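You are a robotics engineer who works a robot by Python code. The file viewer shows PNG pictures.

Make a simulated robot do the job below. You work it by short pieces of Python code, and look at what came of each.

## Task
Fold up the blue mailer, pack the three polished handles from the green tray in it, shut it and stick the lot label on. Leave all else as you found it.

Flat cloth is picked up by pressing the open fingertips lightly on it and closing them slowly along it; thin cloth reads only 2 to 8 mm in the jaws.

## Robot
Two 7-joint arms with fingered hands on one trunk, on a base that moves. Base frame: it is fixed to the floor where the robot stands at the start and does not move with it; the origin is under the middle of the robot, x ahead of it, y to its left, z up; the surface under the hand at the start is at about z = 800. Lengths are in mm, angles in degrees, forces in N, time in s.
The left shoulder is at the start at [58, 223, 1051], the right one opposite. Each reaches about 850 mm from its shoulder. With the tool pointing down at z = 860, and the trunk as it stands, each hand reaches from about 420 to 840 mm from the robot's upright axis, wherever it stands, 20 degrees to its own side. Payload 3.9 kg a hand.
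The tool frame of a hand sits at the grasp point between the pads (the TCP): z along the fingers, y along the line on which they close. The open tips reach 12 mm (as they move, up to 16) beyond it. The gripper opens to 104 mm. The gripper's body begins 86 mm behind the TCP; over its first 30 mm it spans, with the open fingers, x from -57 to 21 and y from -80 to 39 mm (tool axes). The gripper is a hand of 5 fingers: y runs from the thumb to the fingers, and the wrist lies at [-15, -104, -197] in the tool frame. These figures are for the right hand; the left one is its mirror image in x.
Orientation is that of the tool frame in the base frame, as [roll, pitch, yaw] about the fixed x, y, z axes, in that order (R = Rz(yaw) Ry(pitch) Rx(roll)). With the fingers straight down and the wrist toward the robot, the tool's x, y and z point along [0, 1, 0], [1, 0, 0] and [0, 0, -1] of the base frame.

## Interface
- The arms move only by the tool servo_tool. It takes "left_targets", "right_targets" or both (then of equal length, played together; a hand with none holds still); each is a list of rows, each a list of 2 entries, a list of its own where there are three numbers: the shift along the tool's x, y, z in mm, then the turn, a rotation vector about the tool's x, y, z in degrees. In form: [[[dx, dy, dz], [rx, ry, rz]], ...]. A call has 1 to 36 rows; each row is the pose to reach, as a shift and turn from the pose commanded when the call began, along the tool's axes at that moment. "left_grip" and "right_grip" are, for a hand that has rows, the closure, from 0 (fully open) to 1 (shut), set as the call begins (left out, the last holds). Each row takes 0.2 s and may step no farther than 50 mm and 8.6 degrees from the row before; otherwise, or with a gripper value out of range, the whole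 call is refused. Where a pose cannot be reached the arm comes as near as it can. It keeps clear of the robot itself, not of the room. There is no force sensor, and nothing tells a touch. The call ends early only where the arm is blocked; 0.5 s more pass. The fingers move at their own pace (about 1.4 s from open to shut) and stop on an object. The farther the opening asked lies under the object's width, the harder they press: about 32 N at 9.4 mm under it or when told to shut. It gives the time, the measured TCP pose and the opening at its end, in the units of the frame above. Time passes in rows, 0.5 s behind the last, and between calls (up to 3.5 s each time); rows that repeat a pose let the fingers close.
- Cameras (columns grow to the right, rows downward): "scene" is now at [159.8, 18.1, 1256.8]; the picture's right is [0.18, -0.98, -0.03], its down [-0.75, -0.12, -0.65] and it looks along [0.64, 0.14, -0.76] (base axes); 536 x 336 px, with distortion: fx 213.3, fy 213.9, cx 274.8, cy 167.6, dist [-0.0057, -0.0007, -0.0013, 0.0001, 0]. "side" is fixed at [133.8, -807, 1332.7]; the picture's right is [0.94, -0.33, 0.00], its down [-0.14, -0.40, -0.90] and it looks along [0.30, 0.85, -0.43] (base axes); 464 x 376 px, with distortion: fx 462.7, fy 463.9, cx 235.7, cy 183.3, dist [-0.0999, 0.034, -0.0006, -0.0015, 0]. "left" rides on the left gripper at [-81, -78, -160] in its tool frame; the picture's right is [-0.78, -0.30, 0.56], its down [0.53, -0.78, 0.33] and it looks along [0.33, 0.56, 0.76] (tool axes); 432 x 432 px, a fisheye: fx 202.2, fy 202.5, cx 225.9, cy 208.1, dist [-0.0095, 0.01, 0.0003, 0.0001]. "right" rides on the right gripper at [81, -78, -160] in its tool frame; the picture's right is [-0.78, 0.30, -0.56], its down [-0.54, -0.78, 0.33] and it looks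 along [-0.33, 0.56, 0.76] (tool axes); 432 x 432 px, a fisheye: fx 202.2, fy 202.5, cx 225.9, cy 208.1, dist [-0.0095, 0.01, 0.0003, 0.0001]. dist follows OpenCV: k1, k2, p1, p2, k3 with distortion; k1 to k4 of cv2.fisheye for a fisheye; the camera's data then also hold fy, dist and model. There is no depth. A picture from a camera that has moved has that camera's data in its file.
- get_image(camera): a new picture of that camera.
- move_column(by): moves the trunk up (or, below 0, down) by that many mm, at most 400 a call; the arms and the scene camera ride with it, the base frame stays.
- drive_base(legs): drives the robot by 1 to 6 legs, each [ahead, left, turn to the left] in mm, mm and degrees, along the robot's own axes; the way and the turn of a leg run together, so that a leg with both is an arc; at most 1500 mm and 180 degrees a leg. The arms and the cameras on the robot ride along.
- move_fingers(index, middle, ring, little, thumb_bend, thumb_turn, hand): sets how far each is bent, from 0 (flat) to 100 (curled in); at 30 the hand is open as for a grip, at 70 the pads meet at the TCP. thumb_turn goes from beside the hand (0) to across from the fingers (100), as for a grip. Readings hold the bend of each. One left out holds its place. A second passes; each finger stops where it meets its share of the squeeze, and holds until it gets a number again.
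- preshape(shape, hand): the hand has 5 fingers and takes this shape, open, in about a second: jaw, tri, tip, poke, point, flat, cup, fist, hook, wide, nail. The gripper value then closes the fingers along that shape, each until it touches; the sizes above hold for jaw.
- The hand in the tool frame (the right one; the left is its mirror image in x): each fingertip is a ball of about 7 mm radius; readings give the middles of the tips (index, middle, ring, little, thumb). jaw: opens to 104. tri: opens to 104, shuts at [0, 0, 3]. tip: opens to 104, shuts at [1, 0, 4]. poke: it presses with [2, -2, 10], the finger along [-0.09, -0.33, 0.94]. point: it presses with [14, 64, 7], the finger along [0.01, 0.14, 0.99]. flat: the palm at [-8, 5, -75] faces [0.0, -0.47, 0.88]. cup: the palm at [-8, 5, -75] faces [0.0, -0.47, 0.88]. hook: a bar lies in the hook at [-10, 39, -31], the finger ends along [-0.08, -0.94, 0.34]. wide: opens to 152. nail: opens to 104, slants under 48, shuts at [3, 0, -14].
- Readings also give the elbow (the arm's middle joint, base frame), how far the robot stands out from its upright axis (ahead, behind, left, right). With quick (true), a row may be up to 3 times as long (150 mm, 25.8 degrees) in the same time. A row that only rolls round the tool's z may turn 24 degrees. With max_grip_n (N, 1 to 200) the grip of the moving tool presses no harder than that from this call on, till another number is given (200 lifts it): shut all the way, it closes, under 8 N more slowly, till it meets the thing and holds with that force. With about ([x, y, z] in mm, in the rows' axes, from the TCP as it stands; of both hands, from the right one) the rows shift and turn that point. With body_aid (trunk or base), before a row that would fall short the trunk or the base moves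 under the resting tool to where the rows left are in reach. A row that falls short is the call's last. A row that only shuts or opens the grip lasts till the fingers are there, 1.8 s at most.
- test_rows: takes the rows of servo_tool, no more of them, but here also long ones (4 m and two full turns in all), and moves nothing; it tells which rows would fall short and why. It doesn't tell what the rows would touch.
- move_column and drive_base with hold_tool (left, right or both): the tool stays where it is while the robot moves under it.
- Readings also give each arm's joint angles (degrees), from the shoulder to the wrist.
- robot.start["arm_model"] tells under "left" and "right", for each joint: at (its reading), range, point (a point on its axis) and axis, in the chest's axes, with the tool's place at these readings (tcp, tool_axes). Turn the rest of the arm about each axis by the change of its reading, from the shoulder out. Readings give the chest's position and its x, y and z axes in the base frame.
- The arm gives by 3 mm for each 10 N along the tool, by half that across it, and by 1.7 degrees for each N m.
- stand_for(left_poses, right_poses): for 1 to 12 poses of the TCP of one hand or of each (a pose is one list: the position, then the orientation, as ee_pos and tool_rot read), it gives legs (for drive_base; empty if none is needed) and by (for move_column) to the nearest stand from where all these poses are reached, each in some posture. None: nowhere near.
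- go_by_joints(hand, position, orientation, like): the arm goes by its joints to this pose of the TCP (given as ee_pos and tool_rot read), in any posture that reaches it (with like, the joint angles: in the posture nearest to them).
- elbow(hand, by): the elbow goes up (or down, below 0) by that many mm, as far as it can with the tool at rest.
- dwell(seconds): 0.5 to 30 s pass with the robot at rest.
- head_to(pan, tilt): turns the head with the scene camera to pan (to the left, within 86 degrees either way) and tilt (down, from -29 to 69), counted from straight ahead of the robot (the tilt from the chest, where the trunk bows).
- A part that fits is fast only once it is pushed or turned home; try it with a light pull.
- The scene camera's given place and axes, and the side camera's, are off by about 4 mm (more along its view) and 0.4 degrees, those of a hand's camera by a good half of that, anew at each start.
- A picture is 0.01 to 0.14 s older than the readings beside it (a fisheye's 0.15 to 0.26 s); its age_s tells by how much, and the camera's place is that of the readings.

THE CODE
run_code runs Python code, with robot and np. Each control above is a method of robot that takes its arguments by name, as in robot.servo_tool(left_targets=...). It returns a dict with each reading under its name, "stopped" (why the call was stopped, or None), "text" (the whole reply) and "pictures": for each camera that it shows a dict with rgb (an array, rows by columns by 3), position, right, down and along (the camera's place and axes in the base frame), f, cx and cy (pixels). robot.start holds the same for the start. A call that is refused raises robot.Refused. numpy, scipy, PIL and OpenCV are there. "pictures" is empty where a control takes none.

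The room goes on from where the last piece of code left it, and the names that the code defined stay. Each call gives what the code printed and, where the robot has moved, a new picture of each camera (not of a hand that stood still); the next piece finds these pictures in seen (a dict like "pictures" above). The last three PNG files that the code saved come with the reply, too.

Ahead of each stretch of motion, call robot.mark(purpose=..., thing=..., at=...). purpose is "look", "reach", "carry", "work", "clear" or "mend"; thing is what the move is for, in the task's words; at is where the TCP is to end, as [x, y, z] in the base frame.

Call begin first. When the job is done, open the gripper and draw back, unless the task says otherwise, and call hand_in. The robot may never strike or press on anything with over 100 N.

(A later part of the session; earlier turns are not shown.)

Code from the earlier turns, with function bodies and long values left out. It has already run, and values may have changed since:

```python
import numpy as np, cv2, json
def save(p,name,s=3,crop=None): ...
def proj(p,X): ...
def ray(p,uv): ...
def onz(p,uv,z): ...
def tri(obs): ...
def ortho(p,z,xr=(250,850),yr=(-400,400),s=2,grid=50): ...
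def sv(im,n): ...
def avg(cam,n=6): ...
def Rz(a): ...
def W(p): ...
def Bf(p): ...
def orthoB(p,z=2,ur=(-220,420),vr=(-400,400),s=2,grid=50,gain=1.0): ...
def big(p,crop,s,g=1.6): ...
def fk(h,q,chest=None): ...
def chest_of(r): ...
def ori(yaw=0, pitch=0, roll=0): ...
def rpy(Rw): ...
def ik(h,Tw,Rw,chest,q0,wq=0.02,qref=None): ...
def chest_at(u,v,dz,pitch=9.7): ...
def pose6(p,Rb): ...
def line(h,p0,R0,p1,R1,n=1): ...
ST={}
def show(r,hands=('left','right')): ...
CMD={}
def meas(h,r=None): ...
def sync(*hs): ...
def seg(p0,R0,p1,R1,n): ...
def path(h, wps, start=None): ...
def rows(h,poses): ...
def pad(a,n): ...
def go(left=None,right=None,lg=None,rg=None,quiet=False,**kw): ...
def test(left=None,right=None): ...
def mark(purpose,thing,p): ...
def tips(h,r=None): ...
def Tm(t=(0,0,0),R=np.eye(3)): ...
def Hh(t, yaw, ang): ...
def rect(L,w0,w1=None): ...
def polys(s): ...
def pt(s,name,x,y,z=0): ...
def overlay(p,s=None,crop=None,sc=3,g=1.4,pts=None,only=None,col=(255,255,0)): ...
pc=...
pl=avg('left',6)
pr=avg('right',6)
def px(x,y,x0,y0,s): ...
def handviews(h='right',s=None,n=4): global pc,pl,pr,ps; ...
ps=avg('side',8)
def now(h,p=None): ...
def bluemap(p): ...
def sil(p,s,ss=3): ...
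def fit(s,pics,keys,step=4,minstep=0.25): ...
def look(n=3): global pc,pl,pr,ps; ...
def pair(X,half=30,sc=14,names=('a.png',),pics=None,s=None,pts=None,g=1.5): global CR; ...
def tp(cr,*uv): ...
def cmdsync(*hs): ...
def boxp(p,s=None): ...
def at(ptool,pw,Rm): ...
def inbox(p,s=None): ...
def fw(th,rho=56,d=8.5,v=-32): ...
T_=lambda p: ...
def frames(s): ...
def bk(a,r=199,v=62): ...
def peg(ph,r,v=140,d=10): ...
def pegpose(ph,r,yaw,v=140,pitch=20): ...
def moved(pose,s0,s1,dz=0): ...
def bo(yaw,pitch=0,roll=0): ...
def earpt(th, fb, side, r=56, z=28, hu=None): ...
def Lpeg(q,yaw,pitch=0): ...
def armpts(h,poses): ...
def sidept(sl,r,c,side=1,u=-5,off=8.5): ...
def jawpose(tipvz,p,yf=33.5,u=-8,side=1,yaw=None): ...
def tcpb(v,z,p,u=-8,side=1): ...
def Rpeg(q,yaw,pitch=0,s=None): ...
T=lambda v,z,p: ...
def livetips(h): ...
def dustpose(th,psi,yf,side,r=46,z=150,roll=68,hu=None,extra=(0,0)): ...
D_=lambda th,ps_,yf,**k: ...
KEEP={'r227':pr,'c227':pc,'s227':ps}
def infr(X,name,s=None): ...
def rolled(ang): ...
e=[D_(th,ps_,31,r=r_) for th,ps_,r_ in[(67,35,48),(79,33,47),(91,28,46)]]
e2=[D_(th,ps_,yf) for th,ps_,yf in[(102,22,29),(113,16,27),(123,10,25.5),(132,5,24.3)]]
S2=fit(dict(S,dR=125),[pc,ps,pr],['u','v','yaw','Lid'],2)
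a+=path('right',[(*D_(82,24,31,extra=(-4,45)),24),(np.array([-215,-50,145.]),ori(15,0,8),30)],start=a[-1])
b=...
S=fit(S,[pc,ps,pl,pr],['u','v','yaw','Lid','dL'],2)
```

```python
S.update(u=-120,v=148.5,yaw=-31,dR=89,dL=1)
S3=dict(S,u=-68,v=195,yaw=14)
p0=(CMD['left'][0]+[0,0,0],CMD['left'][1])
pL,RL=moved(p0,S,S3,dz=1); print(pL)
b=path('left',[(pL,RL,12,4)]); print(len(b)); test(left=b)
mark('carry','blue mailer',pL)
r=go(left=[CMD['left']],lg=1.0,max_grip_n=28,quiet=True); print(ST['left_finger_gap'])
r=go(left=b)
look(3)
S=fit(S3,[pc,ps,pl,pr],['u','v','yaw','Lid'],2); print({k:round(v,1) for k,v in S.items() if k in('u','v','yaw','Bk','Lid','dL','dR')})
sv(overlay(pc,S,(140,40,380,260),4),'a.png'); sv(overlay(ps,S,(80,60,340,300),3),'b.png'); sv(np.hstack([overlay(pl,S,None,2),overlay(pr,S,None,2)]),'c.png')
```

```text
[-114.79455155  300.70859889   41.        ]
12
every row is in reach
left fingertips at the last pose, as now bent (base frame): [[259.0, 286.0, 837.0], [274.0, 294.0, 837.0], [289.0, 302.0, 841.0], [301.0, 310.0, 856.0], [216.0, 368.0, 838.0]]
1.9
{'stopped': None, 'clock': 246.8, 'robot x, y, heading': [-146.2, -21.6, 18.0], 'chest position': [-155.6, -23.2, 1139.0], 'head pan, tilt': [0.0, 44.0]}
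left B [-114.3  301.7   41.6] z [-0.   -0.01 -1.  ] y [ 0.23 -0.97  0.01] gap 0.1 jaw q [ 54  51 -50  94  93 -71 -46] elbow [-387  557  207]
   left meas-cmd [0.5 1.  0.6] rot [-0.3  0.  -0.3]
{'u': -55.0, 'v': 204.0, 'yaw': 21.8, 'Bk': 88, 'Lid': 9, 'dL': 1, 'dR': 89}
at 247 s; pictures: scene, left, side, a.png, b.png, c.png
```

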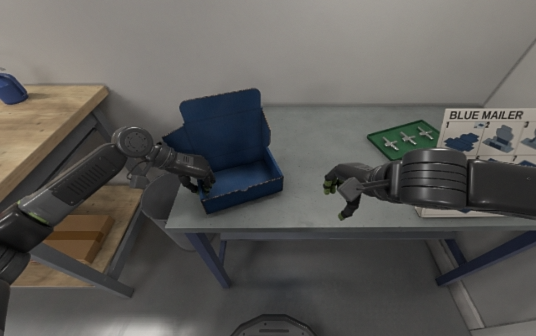

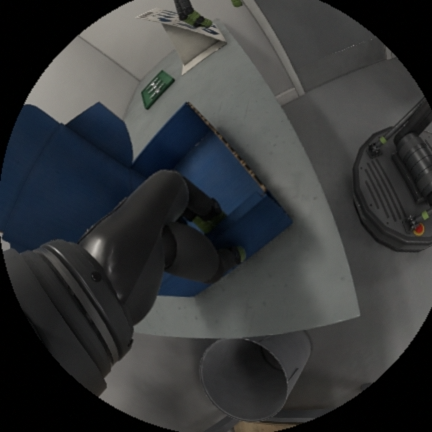

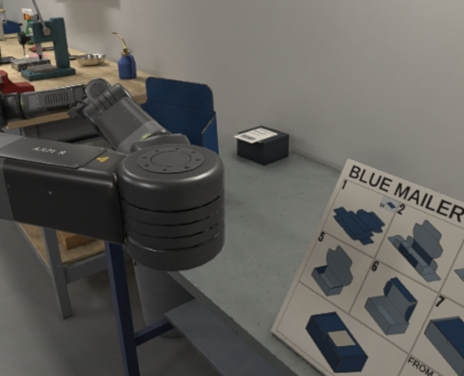

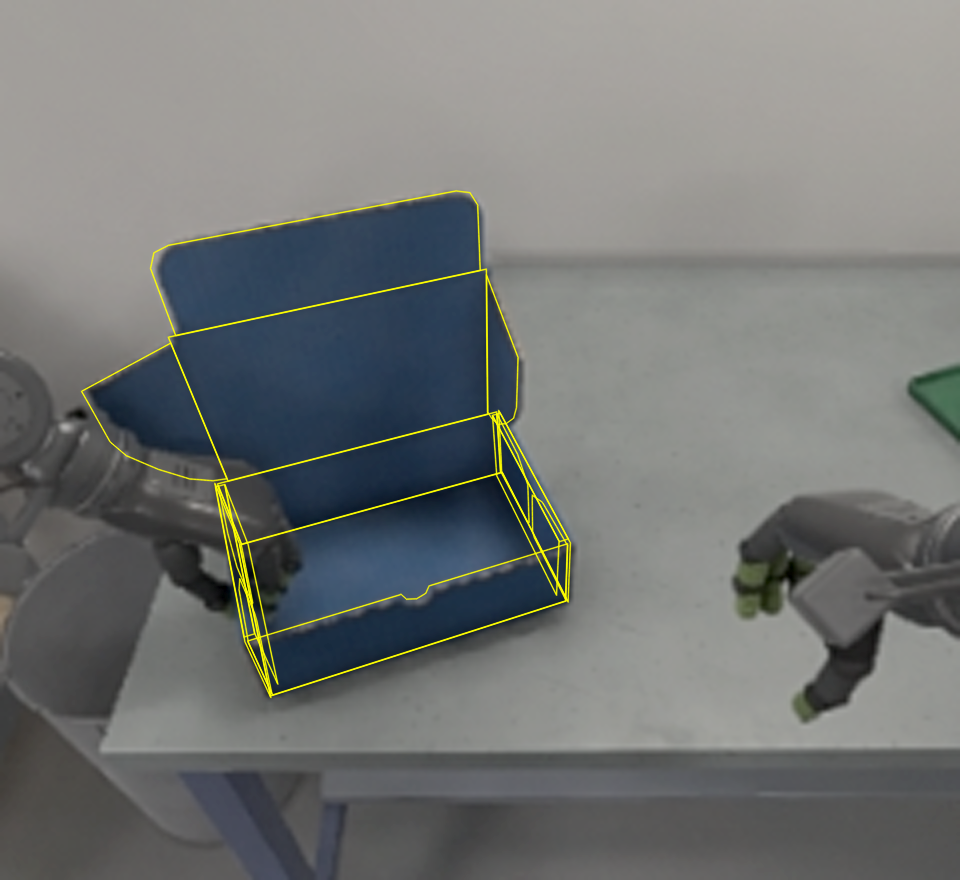

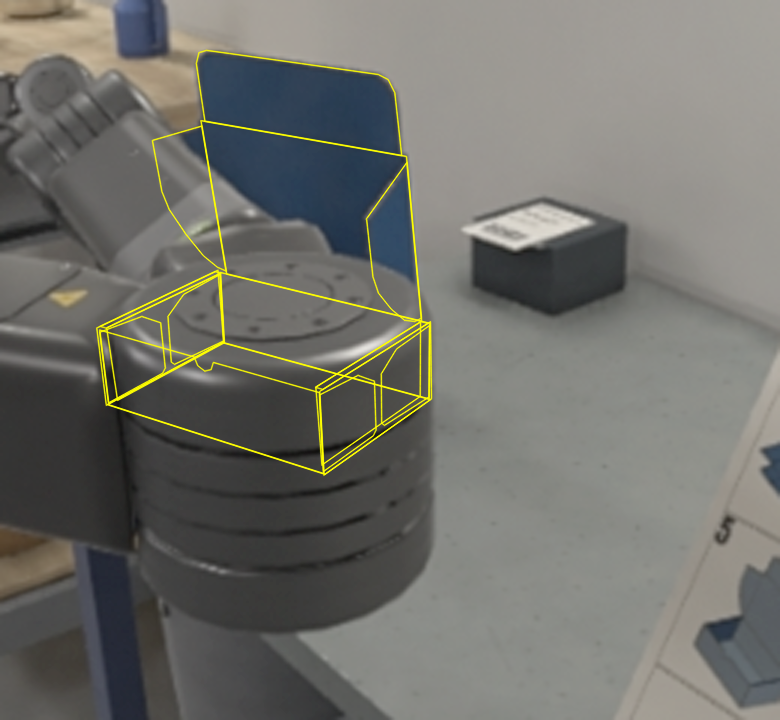

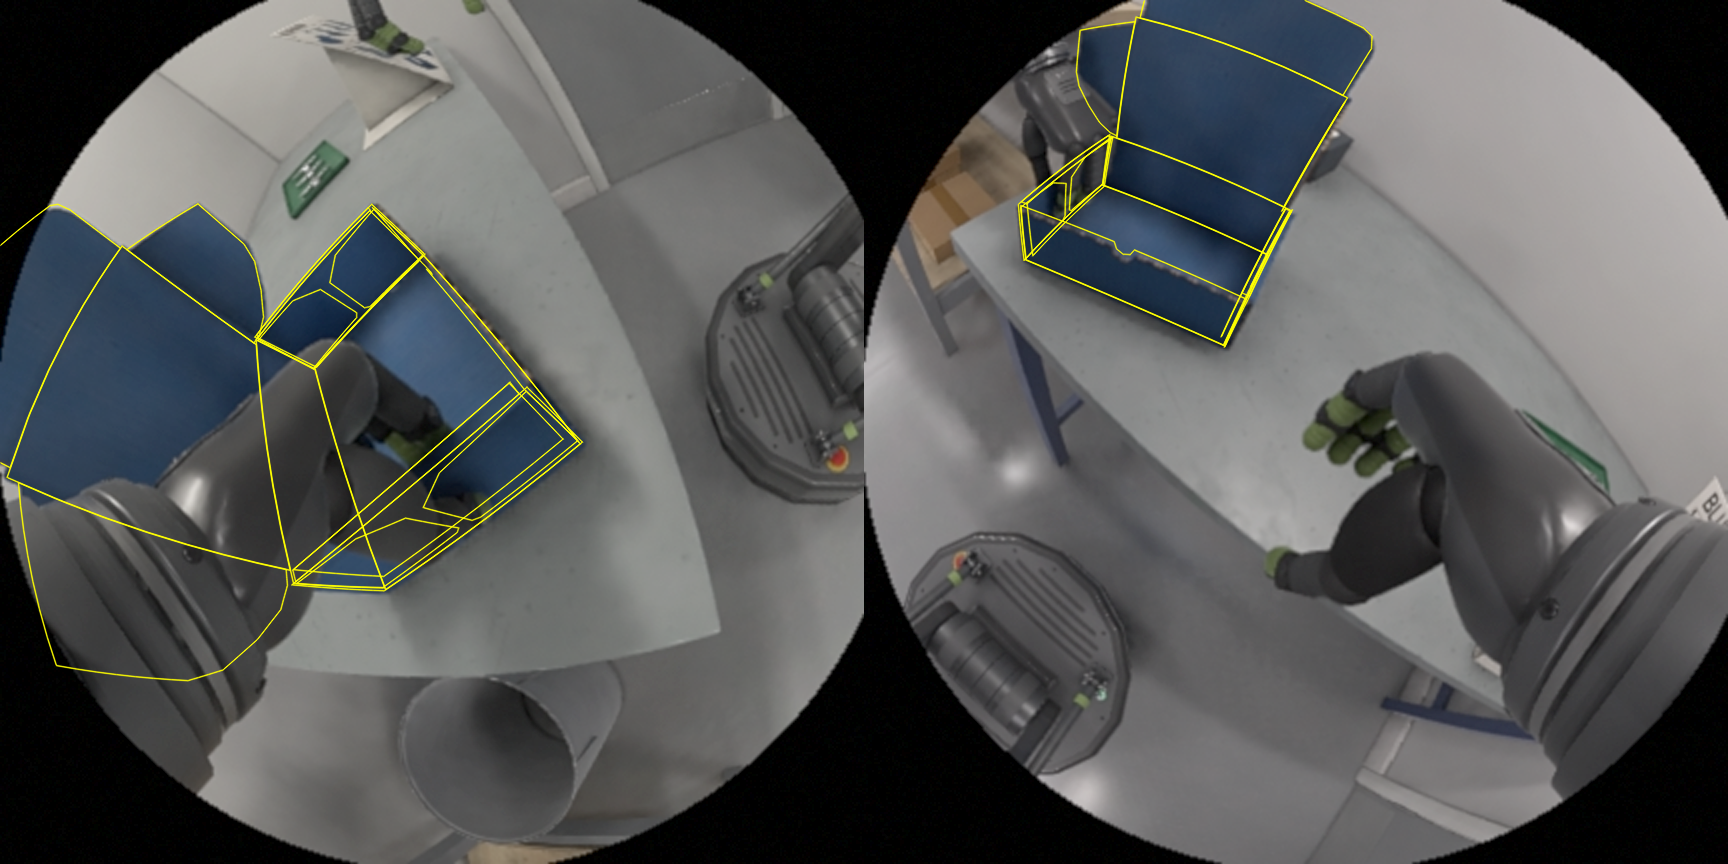

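```python
print(ST['left_fingertips'],ST['left_bend']); print(np.round(inbox(tips('left')),0).tolist())
sv(overlay(pr,None,(60,50,200,180),7,2.2),'a.png'); sv(overlay(pl,None,(130,150,310,310),6,2.2),'b.png')
```

```text
[[-4.3, 6.7, 5.8], [10.8, 5.9, 4.5], [28.1, 2.4, 0.9], [42.0, 4.1, -13.2], [-1.1, -11.2, 2.8]] [68.0, 70.0, 71.0, 72.0, 67.0, 100.0]
[[-24.0, 107.0, 36.0], [-9.0, 105.0, 37.0], [9.0, 106.0, 41.0], [22.0, 103.0, 55.0], [-18.0, 124.0, 39.0]]
at 247 s; pictures: a.png, b.png
```

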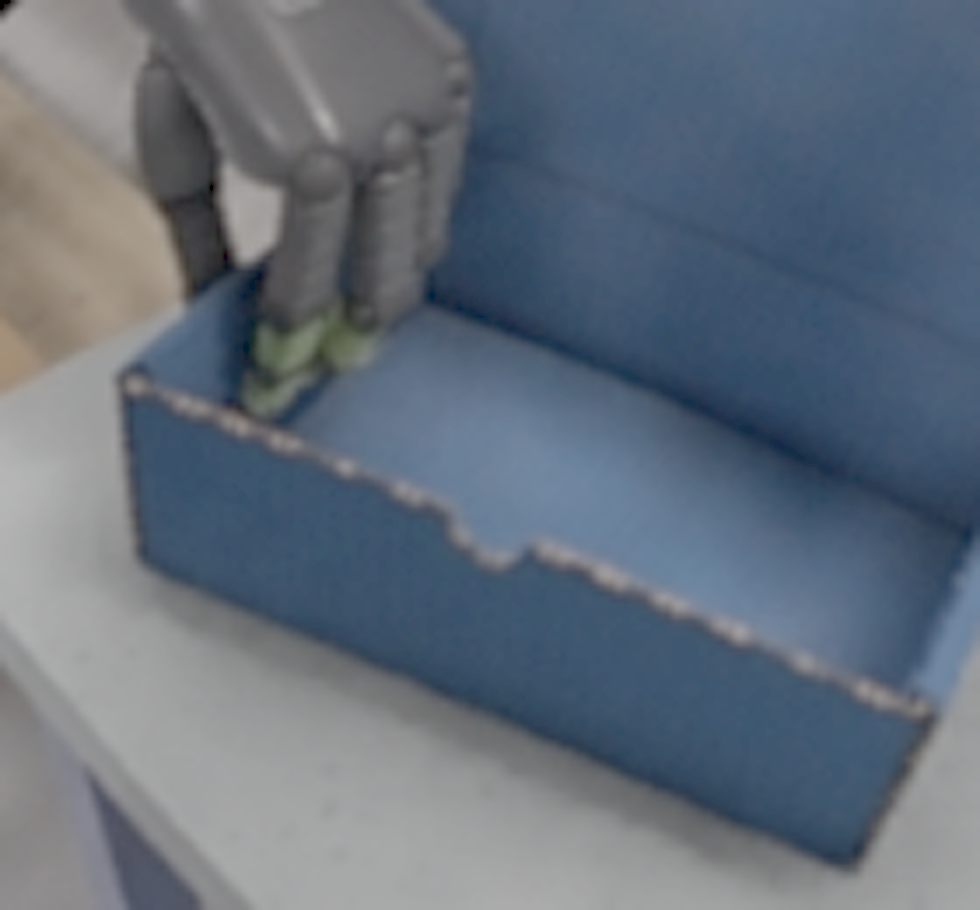

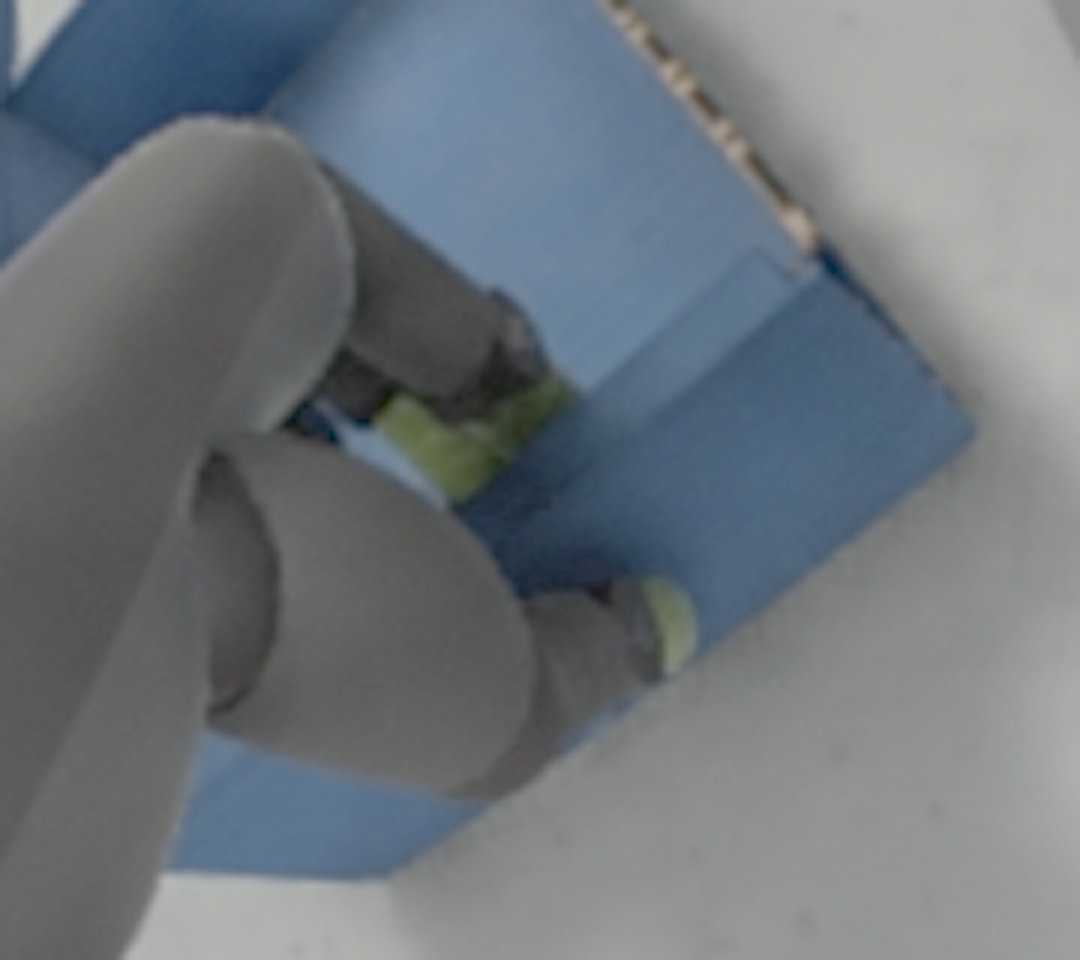

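```python
def dustL(th,psi,yf,lid,r=45,x=62,off=8.5,roll=54,extra=(0,0,0)):
    X=pt(dict(S,Lid=lid,dL=th),'dL',r,-x,-off)+Rz(S['yaw'])@np.array(extra,float)
    Rm=bo(-psi,0,-roll); return at([0,-yf,3.5],X,Rm),Rm
a=path('right',[(boxp([-90,-10,125]),bo(8),35),(boxp([-5,8,105]),bo(10),30),(boxp([5,10,60]),None,23),(boxp([6,10,24]),None,18),(boxp([6,10,6]),None,7)])
qL=inbox(CMD['left'][0]); print(qL)
stL=dustL(0,35,31,9,r=47,extra=(12,0,0))
b=[CMD['left']]*2+path('left',[(boxp([qL[0],qL[1]+3,70]),None,15),(boxp([-18,125,97]),bo(-90),20),(boxp([5,235,120]),bo(-65,0,-22),37),(*dustL(0,35,31,9,extra=(-5,76,0)),35),(*dustL(0,35,31,9,extra=(15,32,0)),25),(*stL,17)])
KL=[(0,35,9),(8,35,15),(17,35,20),(28,35,24),(40,35,24),(52,35,22)]
e=[dustL(th,ps_,31,l) for th,ps_,l in KL]
print(len(a),len(b)); test(left=b+e,right=a); armpts('left',(b+e)[::3]); armpts('right',a[::4]+a[-1:])
for P,Rm in b[6:]: print(inbox(P+Rm@[0,31,3.5]).round(0),inbox(P+Rm@[0,-31,3.5]).round(0),inbox(P+Rm@[-6,50,-30]).round(0))
print([inbox(P+Rm@[0,-31,3.5]).round(0) for P,Rm in e])
```

```text
[-19.60393059 111.99833659  41.        ]
19 21
every row is in reach
left fingertips at the last pose, as now bent (base frame): [[298.0, 380.0, 922.0], [296.0, 390.0, 910.0], [292.0, 402.0, 898.0], [292.0, 421.0, 895.0], [280.0, 382.0, 920.0]]
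right fingertips at the last pose, as now bent (base frame): [[343.0, 294.0, 800.0], [357.0, 284.0, 800.0], [368.0, 273.0, 804.0], [382.0, 265.0, 817.0], [304.0, 240.0, 801.0]]
[ 54  51 -50  94  92 -71 -46] err 0.0 elbow [-388.  553.  206.] wrist [-125.  406.  238.]
[ 56  52 -49  96  94 -74 -44] err 0.0 elbow [-386.  557.  217.] wrist [-126.  409.  267.]
[ 56  58 -46  98  96 -73 -32] err 0.0 elbow [-408.  579.  236.] wrist [-144.  445.  296.]
[ 54  66 -43  91 107 -74 -27] err 0.0 elbow [-441.  601.  253.] wrist [-150.  531.  297.]
[ 54  63 -41  77 115 -75 -21] err 0.0 elbow [-433.  595.  247.] wrist [-131.  588.  280.]
[ 55  57 -39  63 121 -73 -12] err 0.0 elbow [-408.  577.  232.] wrist [-108.  620.  250.]
[ 61  49 -41  54 118 -71  -8] err 0.0 elbow [-367.  547.  227.] wrist [-68. 593. 240.]
[ 58  49 -42  62 117 -66  -2] err 0.0 elbow [-372.  548.  220.] wrist [-70. 558. 240.]
[ 52  55 -41  74 118 -60   1] err 0.0 elbow [-405.  568.  214.] wrist [-104.  543.  230.]
[ 93  53 -89 137  57 -72  75] err 0.0 elbow [-343. -386.  332.] wrist [-292.  -87.  336.]
[ 93  27 -91 118  55 -73  72] err 0.0 elbow [-257. -268.  332.] wrist [-243.   35.  327.]
[ 92   9 -92  90  57 -65  58] err 0.0 elbow [-232. -169.  322.] wrist [-168.  127.  309.]
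[ 87   4 -95  77  55 -58  53] err 0.0 elbow [-233. -137.  293.] wrist [-135.  147.  257.]
[ 83   3 -97  74  52 -55  54] err 0.0 elbow [-237. -132.  270.] wrist [-134.  148.  215.]
[ 82   2 -97  73  51 -54  54] err 0.0 elbow [-239. -130.  263.] wrist [-134.  148.  203.]
[-11. 116.  99.] [-16. 178.  98.] [-13.  97. 133.]
[ -4. 138. 103.] [-15. 199. 102.] [ -2. 120. 138.]
[  3. 161. 108.] [-13. 221. 107.] [ 10. 144. 142.]
[ 10. 183. 112.] [-11. 242. 112.] [ 21. 168. 146.]
[ 17. 206. 117.] [ -9. 263. 117.] [ 31. 192. 150.]
[ 35. 203. 120.] [  4. 257. 119.] [ 53. 193. 153.]
[ 53. 201. 123.] [ 18. 252. 121.] [ 74. 194. 155.]
[ 71. 198. 126.] [ 32. 246. 124.] [ 95. 195. 157.]
[ 90. 196. 129.] [ 46. 240. 127.] [115. 196. 158.]
[107. 194. 132.] [ 60. 234. 130.] [135. 198. 159.]
[125. 192. 134.] [ 74. 228. 134.] [154. 200. 159.]
[135. 170. 134.] [ 84. 206. 134.] [164. 178. 159.]
[145. 148. 134.] [ 94. 184. 134.] [174. 156. 159.]
[144. 133. 134.] [ 93. 169. 134.] [173. 141. 159.]
[142. 118. 134.] [ 91. 154. 134.] [171. 126. 159.]
[array([ 79., 152., 134.]), array([ 67., 152., 132.]), array([ 55., 152., 129.]), array([ 43., 150., 124.]), array([ 34., 146., 121.]), array([ 29., 141., 119.])]
at 247 s; pictures: scene, side
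```

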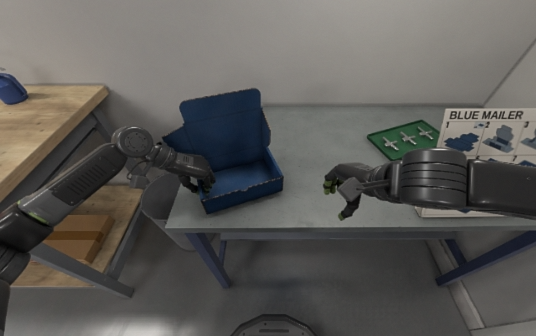

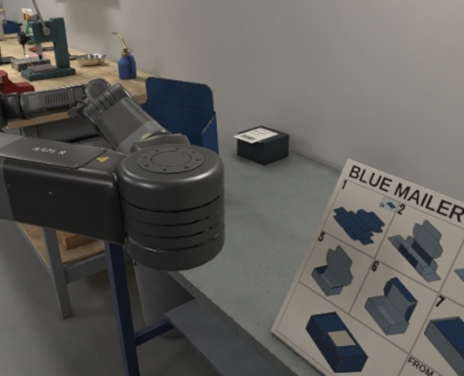

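```python
mark('reach','blue mailer (floor and left dust flap)',stL[0])
r=go(left=b,right=a,lg=0.55,rg=0.25,max_grip_n=200)
look(3)
S=fit(S,[pc,ps,pl],['u','v','yaw','Lid'],1); print({k:round(v,1) for k,v in S.items() if k in('u','v','yaw','Bk','Lid','dL','dR')})
print(infr(tips('left'),'dL').round(0).tolist(),np.round(inbox(tips('right')),0).tolist())
KEEP['l251']=pl
sv(overlay(pc,S,(140,40,380,260),4),'a.png'); sv(np.hstack([overlay(pl,S,None,2),overlay(pr,S,None,2)]),'c.png')
```

```text
{'stopped': None, 'clock': 252.2, 'robot x, y, heading': [-146.2, -21.6, 18.0], 'chest position': [-157.0, -22.9, 1140.4], 'head pan, tilt': [0.0, 44.0]}
left B [  2.  375.7 135.9] z [-0.18 -0.79 -0.59] y [ 0.97 -0.23  0.  ] gap 45.5 jaw q [ 60  48 -42  58 116 -68  -4] elbow [-365  541  222]
right B [-50.3 218.2  14.7] z [ 0.01  0.   -1.  ] y [0.85 0.53 0.01] gap 78.1 jaw q [ 82   3 -96  74  50 -54  54] elbow [-237 -131  266]
   left meas-cmd [-1.6 -0.4 -0.2] rot [-0.1 -0.2 -0.2]
   right meas-cmd [2.9 2.7 8.7] rot [ 0.3 -0.8  0.1]
{'u': -52.2, 'v': 208.0, 'yaw': 21.4, 'Bk': 88, 'Lid': 8, 'dL': 1, 'dR': 89}
[[6.0, -61.0, -61.0], [14.0, -47.0, -66.0], [25.0, -35.0, -73.0], [38.0, -28.0, -84.0], [45.0, -61.0, -14.0]] [[49.0, 23.0, 11.0], [52.0, 6.0, 11.0], [55.0, -10.0, 16.0], [61.0, -25.0, 29.0], [-41.0, 1.0, 11.0]]
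at 252 s; pictures: scene, right, left, side, a.png, c.png
```

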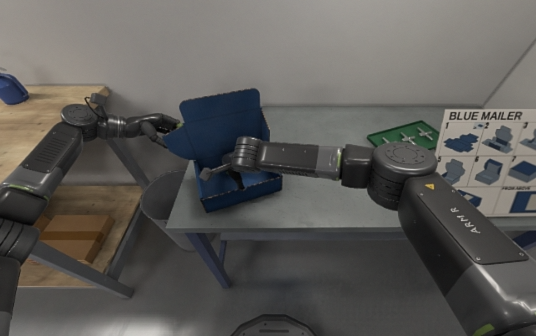

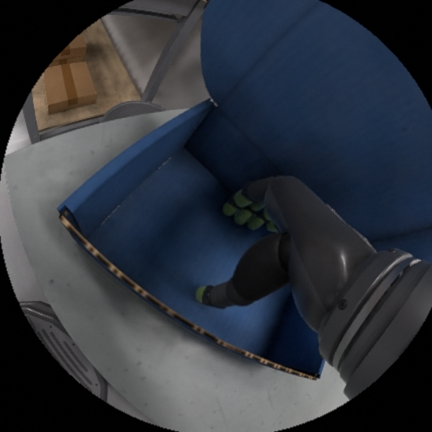

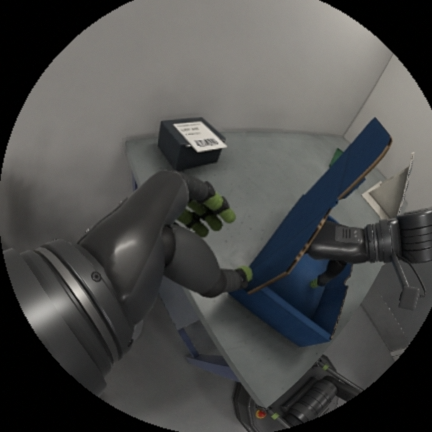

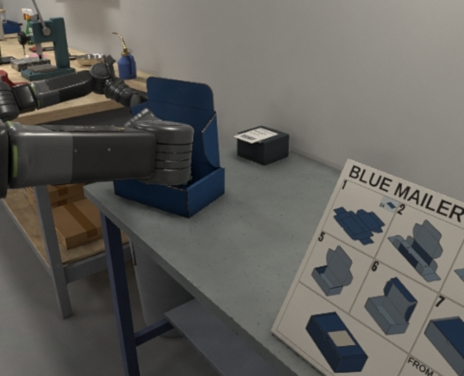

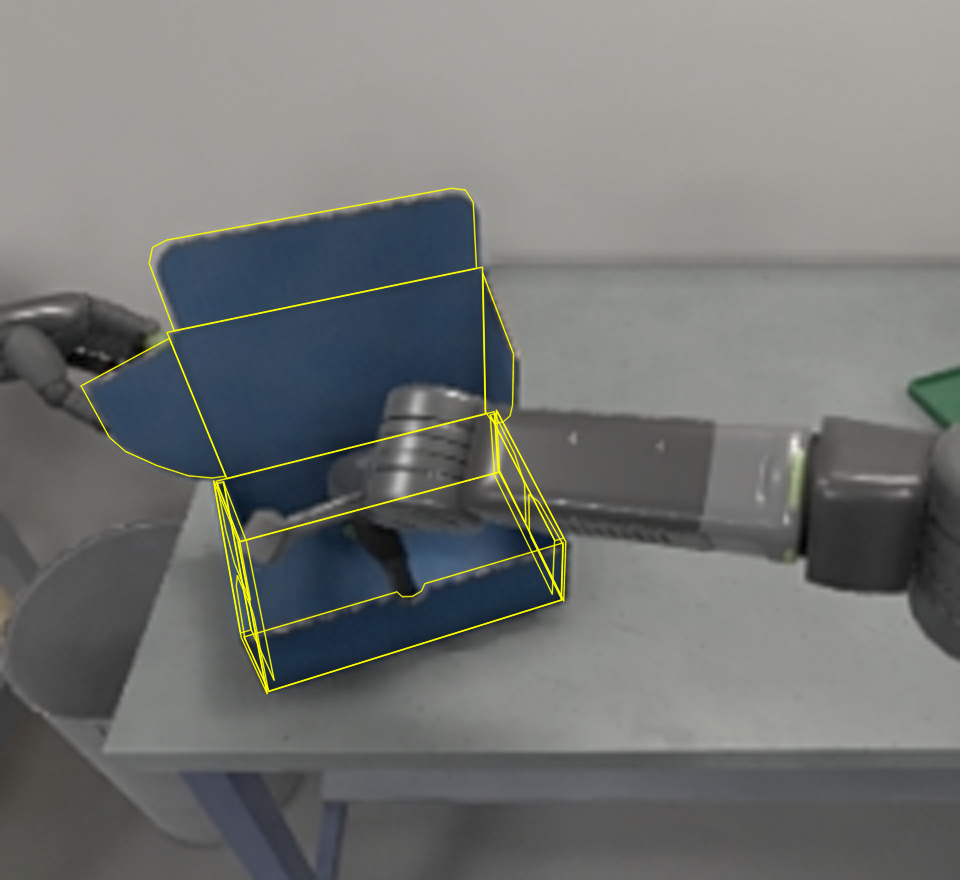

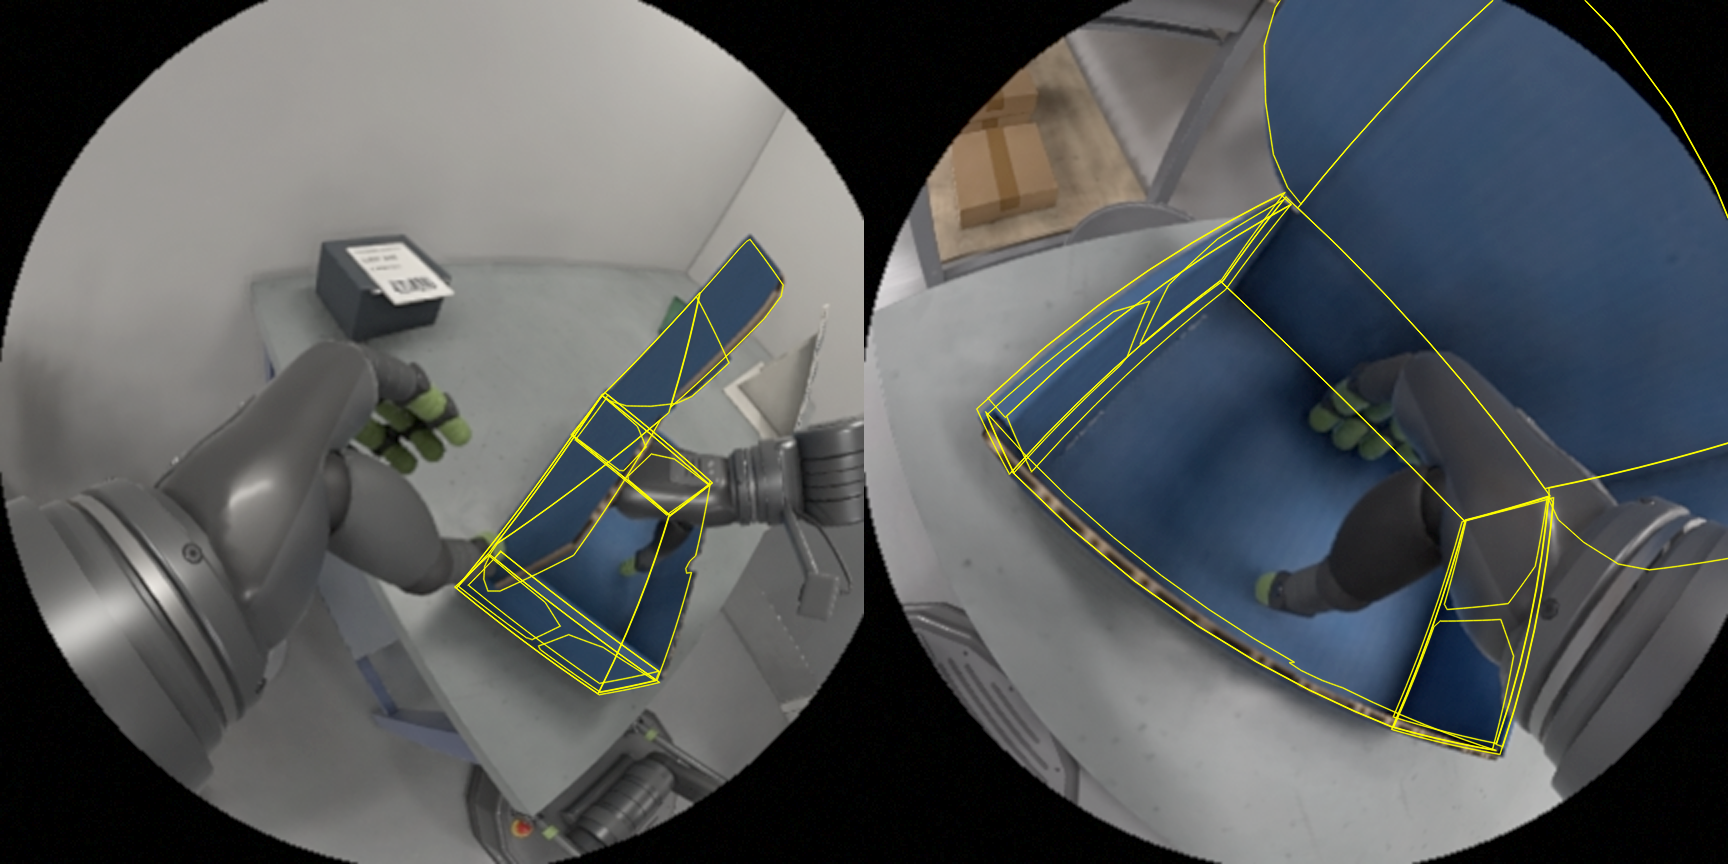

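```python
S.update(u=-53,v=207)
KL=[(0,35,9),(8,35,15),(17,35,20),(28,35,24),(40,35,25)]
e=[dustL(th,ps_,31,l,r=46) for th,ps_,l in KL]
mark('work','blue mailer (left dust flap)',e[-1][0])
r=go(left=e)
look(3)
S2=fit(dict(S,dL=35,Lid=24),[pc,ps,pl],['Lid','dL'],4); S2=fit(S2,[pc,ps,pl],['u','v','yaw','Lid','dL'],1); print({k:round(v,1) for k,v in S2.items() if k in('u','v','yaw','Bk','Lid','dL','dR')})
print(infr(tips('left'),'dL',S2).round(0).tolist())
sv(overlay(pc,S2,(140,40,380,260),4),'a.png'); sv(np.hstack([overlay(pl,S2,None,2),overlay(pr,S2,None,2)]),'c.png')
```

```text
{'stopped': None, 'clock': 253.7, 'robot x, y, heading': [-146.2, -21.5, 18.0], 'chest position': [-157.4, -21.2, 1139.2], 'head pan, tilt': [0.0, 44.0]}
left B [-45.3 352.9 124.9] z [-0.19 -0.79 -0.59] y [ 0.97 -0.24  0.  ] gap 45.2 jaw q [ 52  56 -42  76 119 -59   1] elbow [-407  570  216]
   left meas-cmd [-0.2  1.4  3.3] rot [ 0.1 -0.2 -0. ]
{'u': -53, 'v': 207, 'yaw': 21.1, 'Bk': 88, 'Lid': 21.0, 'dL': 54.2, 'dR': 89}
[[-14.0, -52.0, -15.0], [-11.0, -37.0, -23.0], [-7.0, -24.0, -34.0], [-7.0, -15.0, -50.0], [44.0, -63.0, -19.0]]
at 254 s; pictures: scene, left, side, a.png, c.png
```

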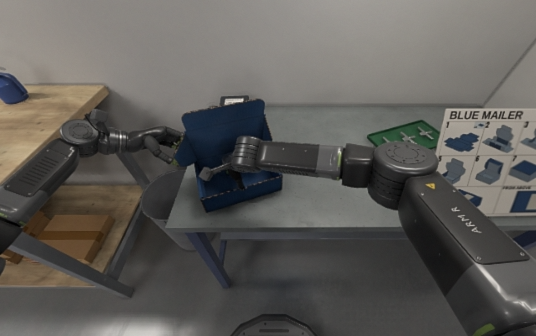

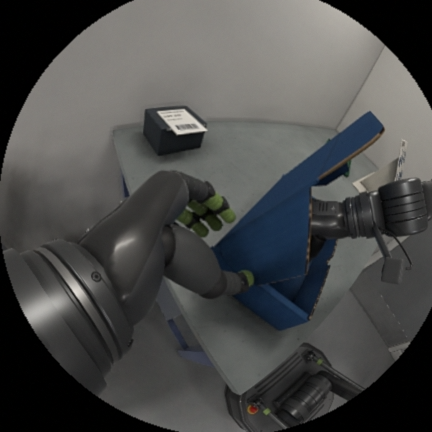

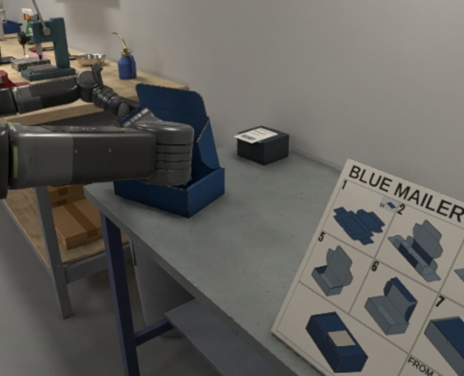

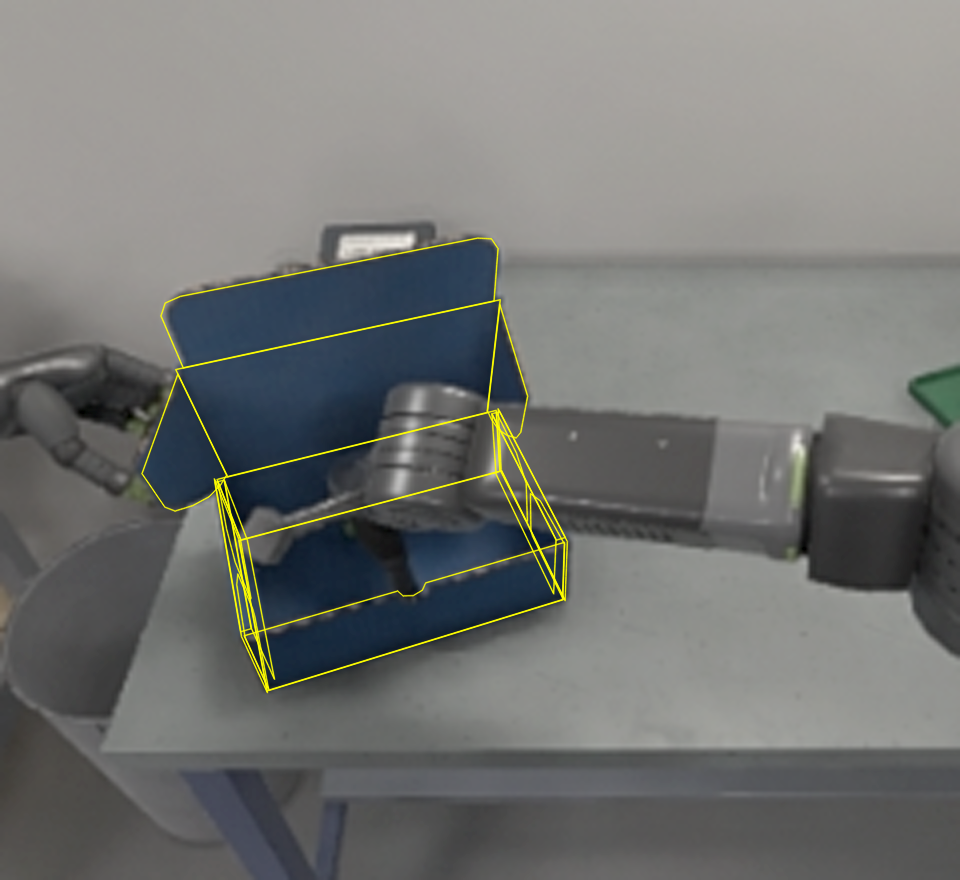

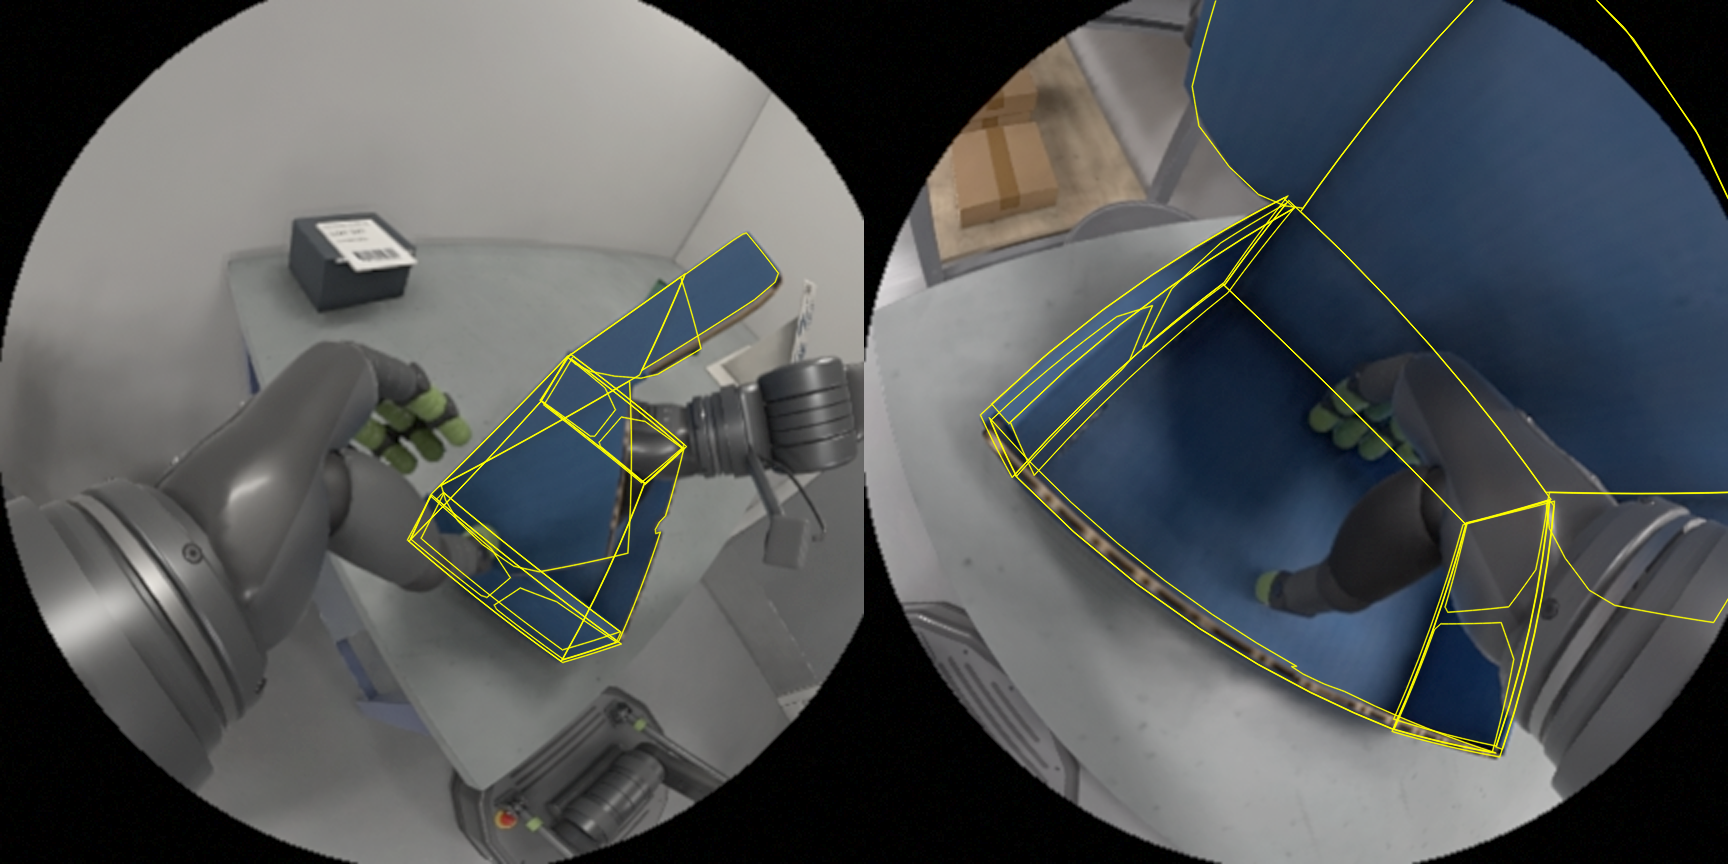

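```python
e=[dustL(th,ps_,31,l,r=46) for th,ps_,l in[(53,35,21),(66,35,18),(79,33,15),(91,28,12)]]
e2=[dustL(th,ps_,yf,11,r=45) for th,ps_,yf in[(102,22,29),(113,16,27),(123,10,25.5),(133,5,24.3)]]
test(left=e+e2)
mark('work','blue mailer (left dust flap)',e2[-1][0])
r=go(left=e,quiet=True); pe=robot.get_image(camera='left')['pictures']['left']
print(infr(tips('left'),'Lid',dict(S,Lid=12)).round(0).tolist())
r=go(left=e2+[e2[-1]],lg=0.68)
look(3)
S2=fit(dict(S,dL=135,Lid=11),[pc,ps,pl],['u','v','yaw','Lid'],1); print({k:round(v,1) for k,v in S2.items() if k in('u','v','yaw','Bk','Lid','dL','dR')})
print(infr(tips('left'),'Lid',S2).round(0).tolist())
sv(overlay(pc,S2,(140,40,380,260),4),'a.png'); sv(overlay(pe,dict(S,Lid=12,dL=91),None,2),'b.png'); sv(np.hstack([overlay(pl,S2,None,2),overlay(pr,S2,None,2)]),'c.png')
```

```text
every row is in reach
left fingertips at the last pose, as now bent (base frame): [[347.0, 367.0, 931.0], [342.0, 376.0, 917.0], [335.0, 387.0, 906.0], [326.0, 404.0, 901.0], [290.0, 334.0, 927.0]]
[[56.0, 85.0, -3.0], [41.0, 93.0, -6.0], [30.0, 107.0, -7.0], [22.0, 124.0, -16.0], [59.0, 116.0, 44.0]]
{'stopped': None, 'clock': 257.3, 'robot x, y, heading': [-146.2, -21.6, 18.0], 'chest position': [-157.7, -22.7, 1139.3], 'head pan, tilt': [0.0, 44.0]}
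left B [-33.1 307.1 130.2] z [ 0.23 -0.77 -0.59] y [0.96 0.28 0.  ] gap 30.0 jaw q [ 51  64 -54 105  64 -29  75] elbow [-438  594  236]
   left meas-cmd [-1.2  3.   1.5] rot [ 0.3 -0.1 -0. ]
{'u': -52.8, 'v': 208.0, 'yaw': 21.3, 'Bk': 88, 'Lid': 11.8, 'dL': 135, 'dR': 89}
[[61.0, 78.0, -6.0], [47.0, 87.0, -7.0], [36.0, 100.0, -5.0], [31.0, 119.0, -3.0], [63.0, 86.0, 35.0]]
at 257 s; pictures: scene, left, side, a.png, b.png, c.png
```

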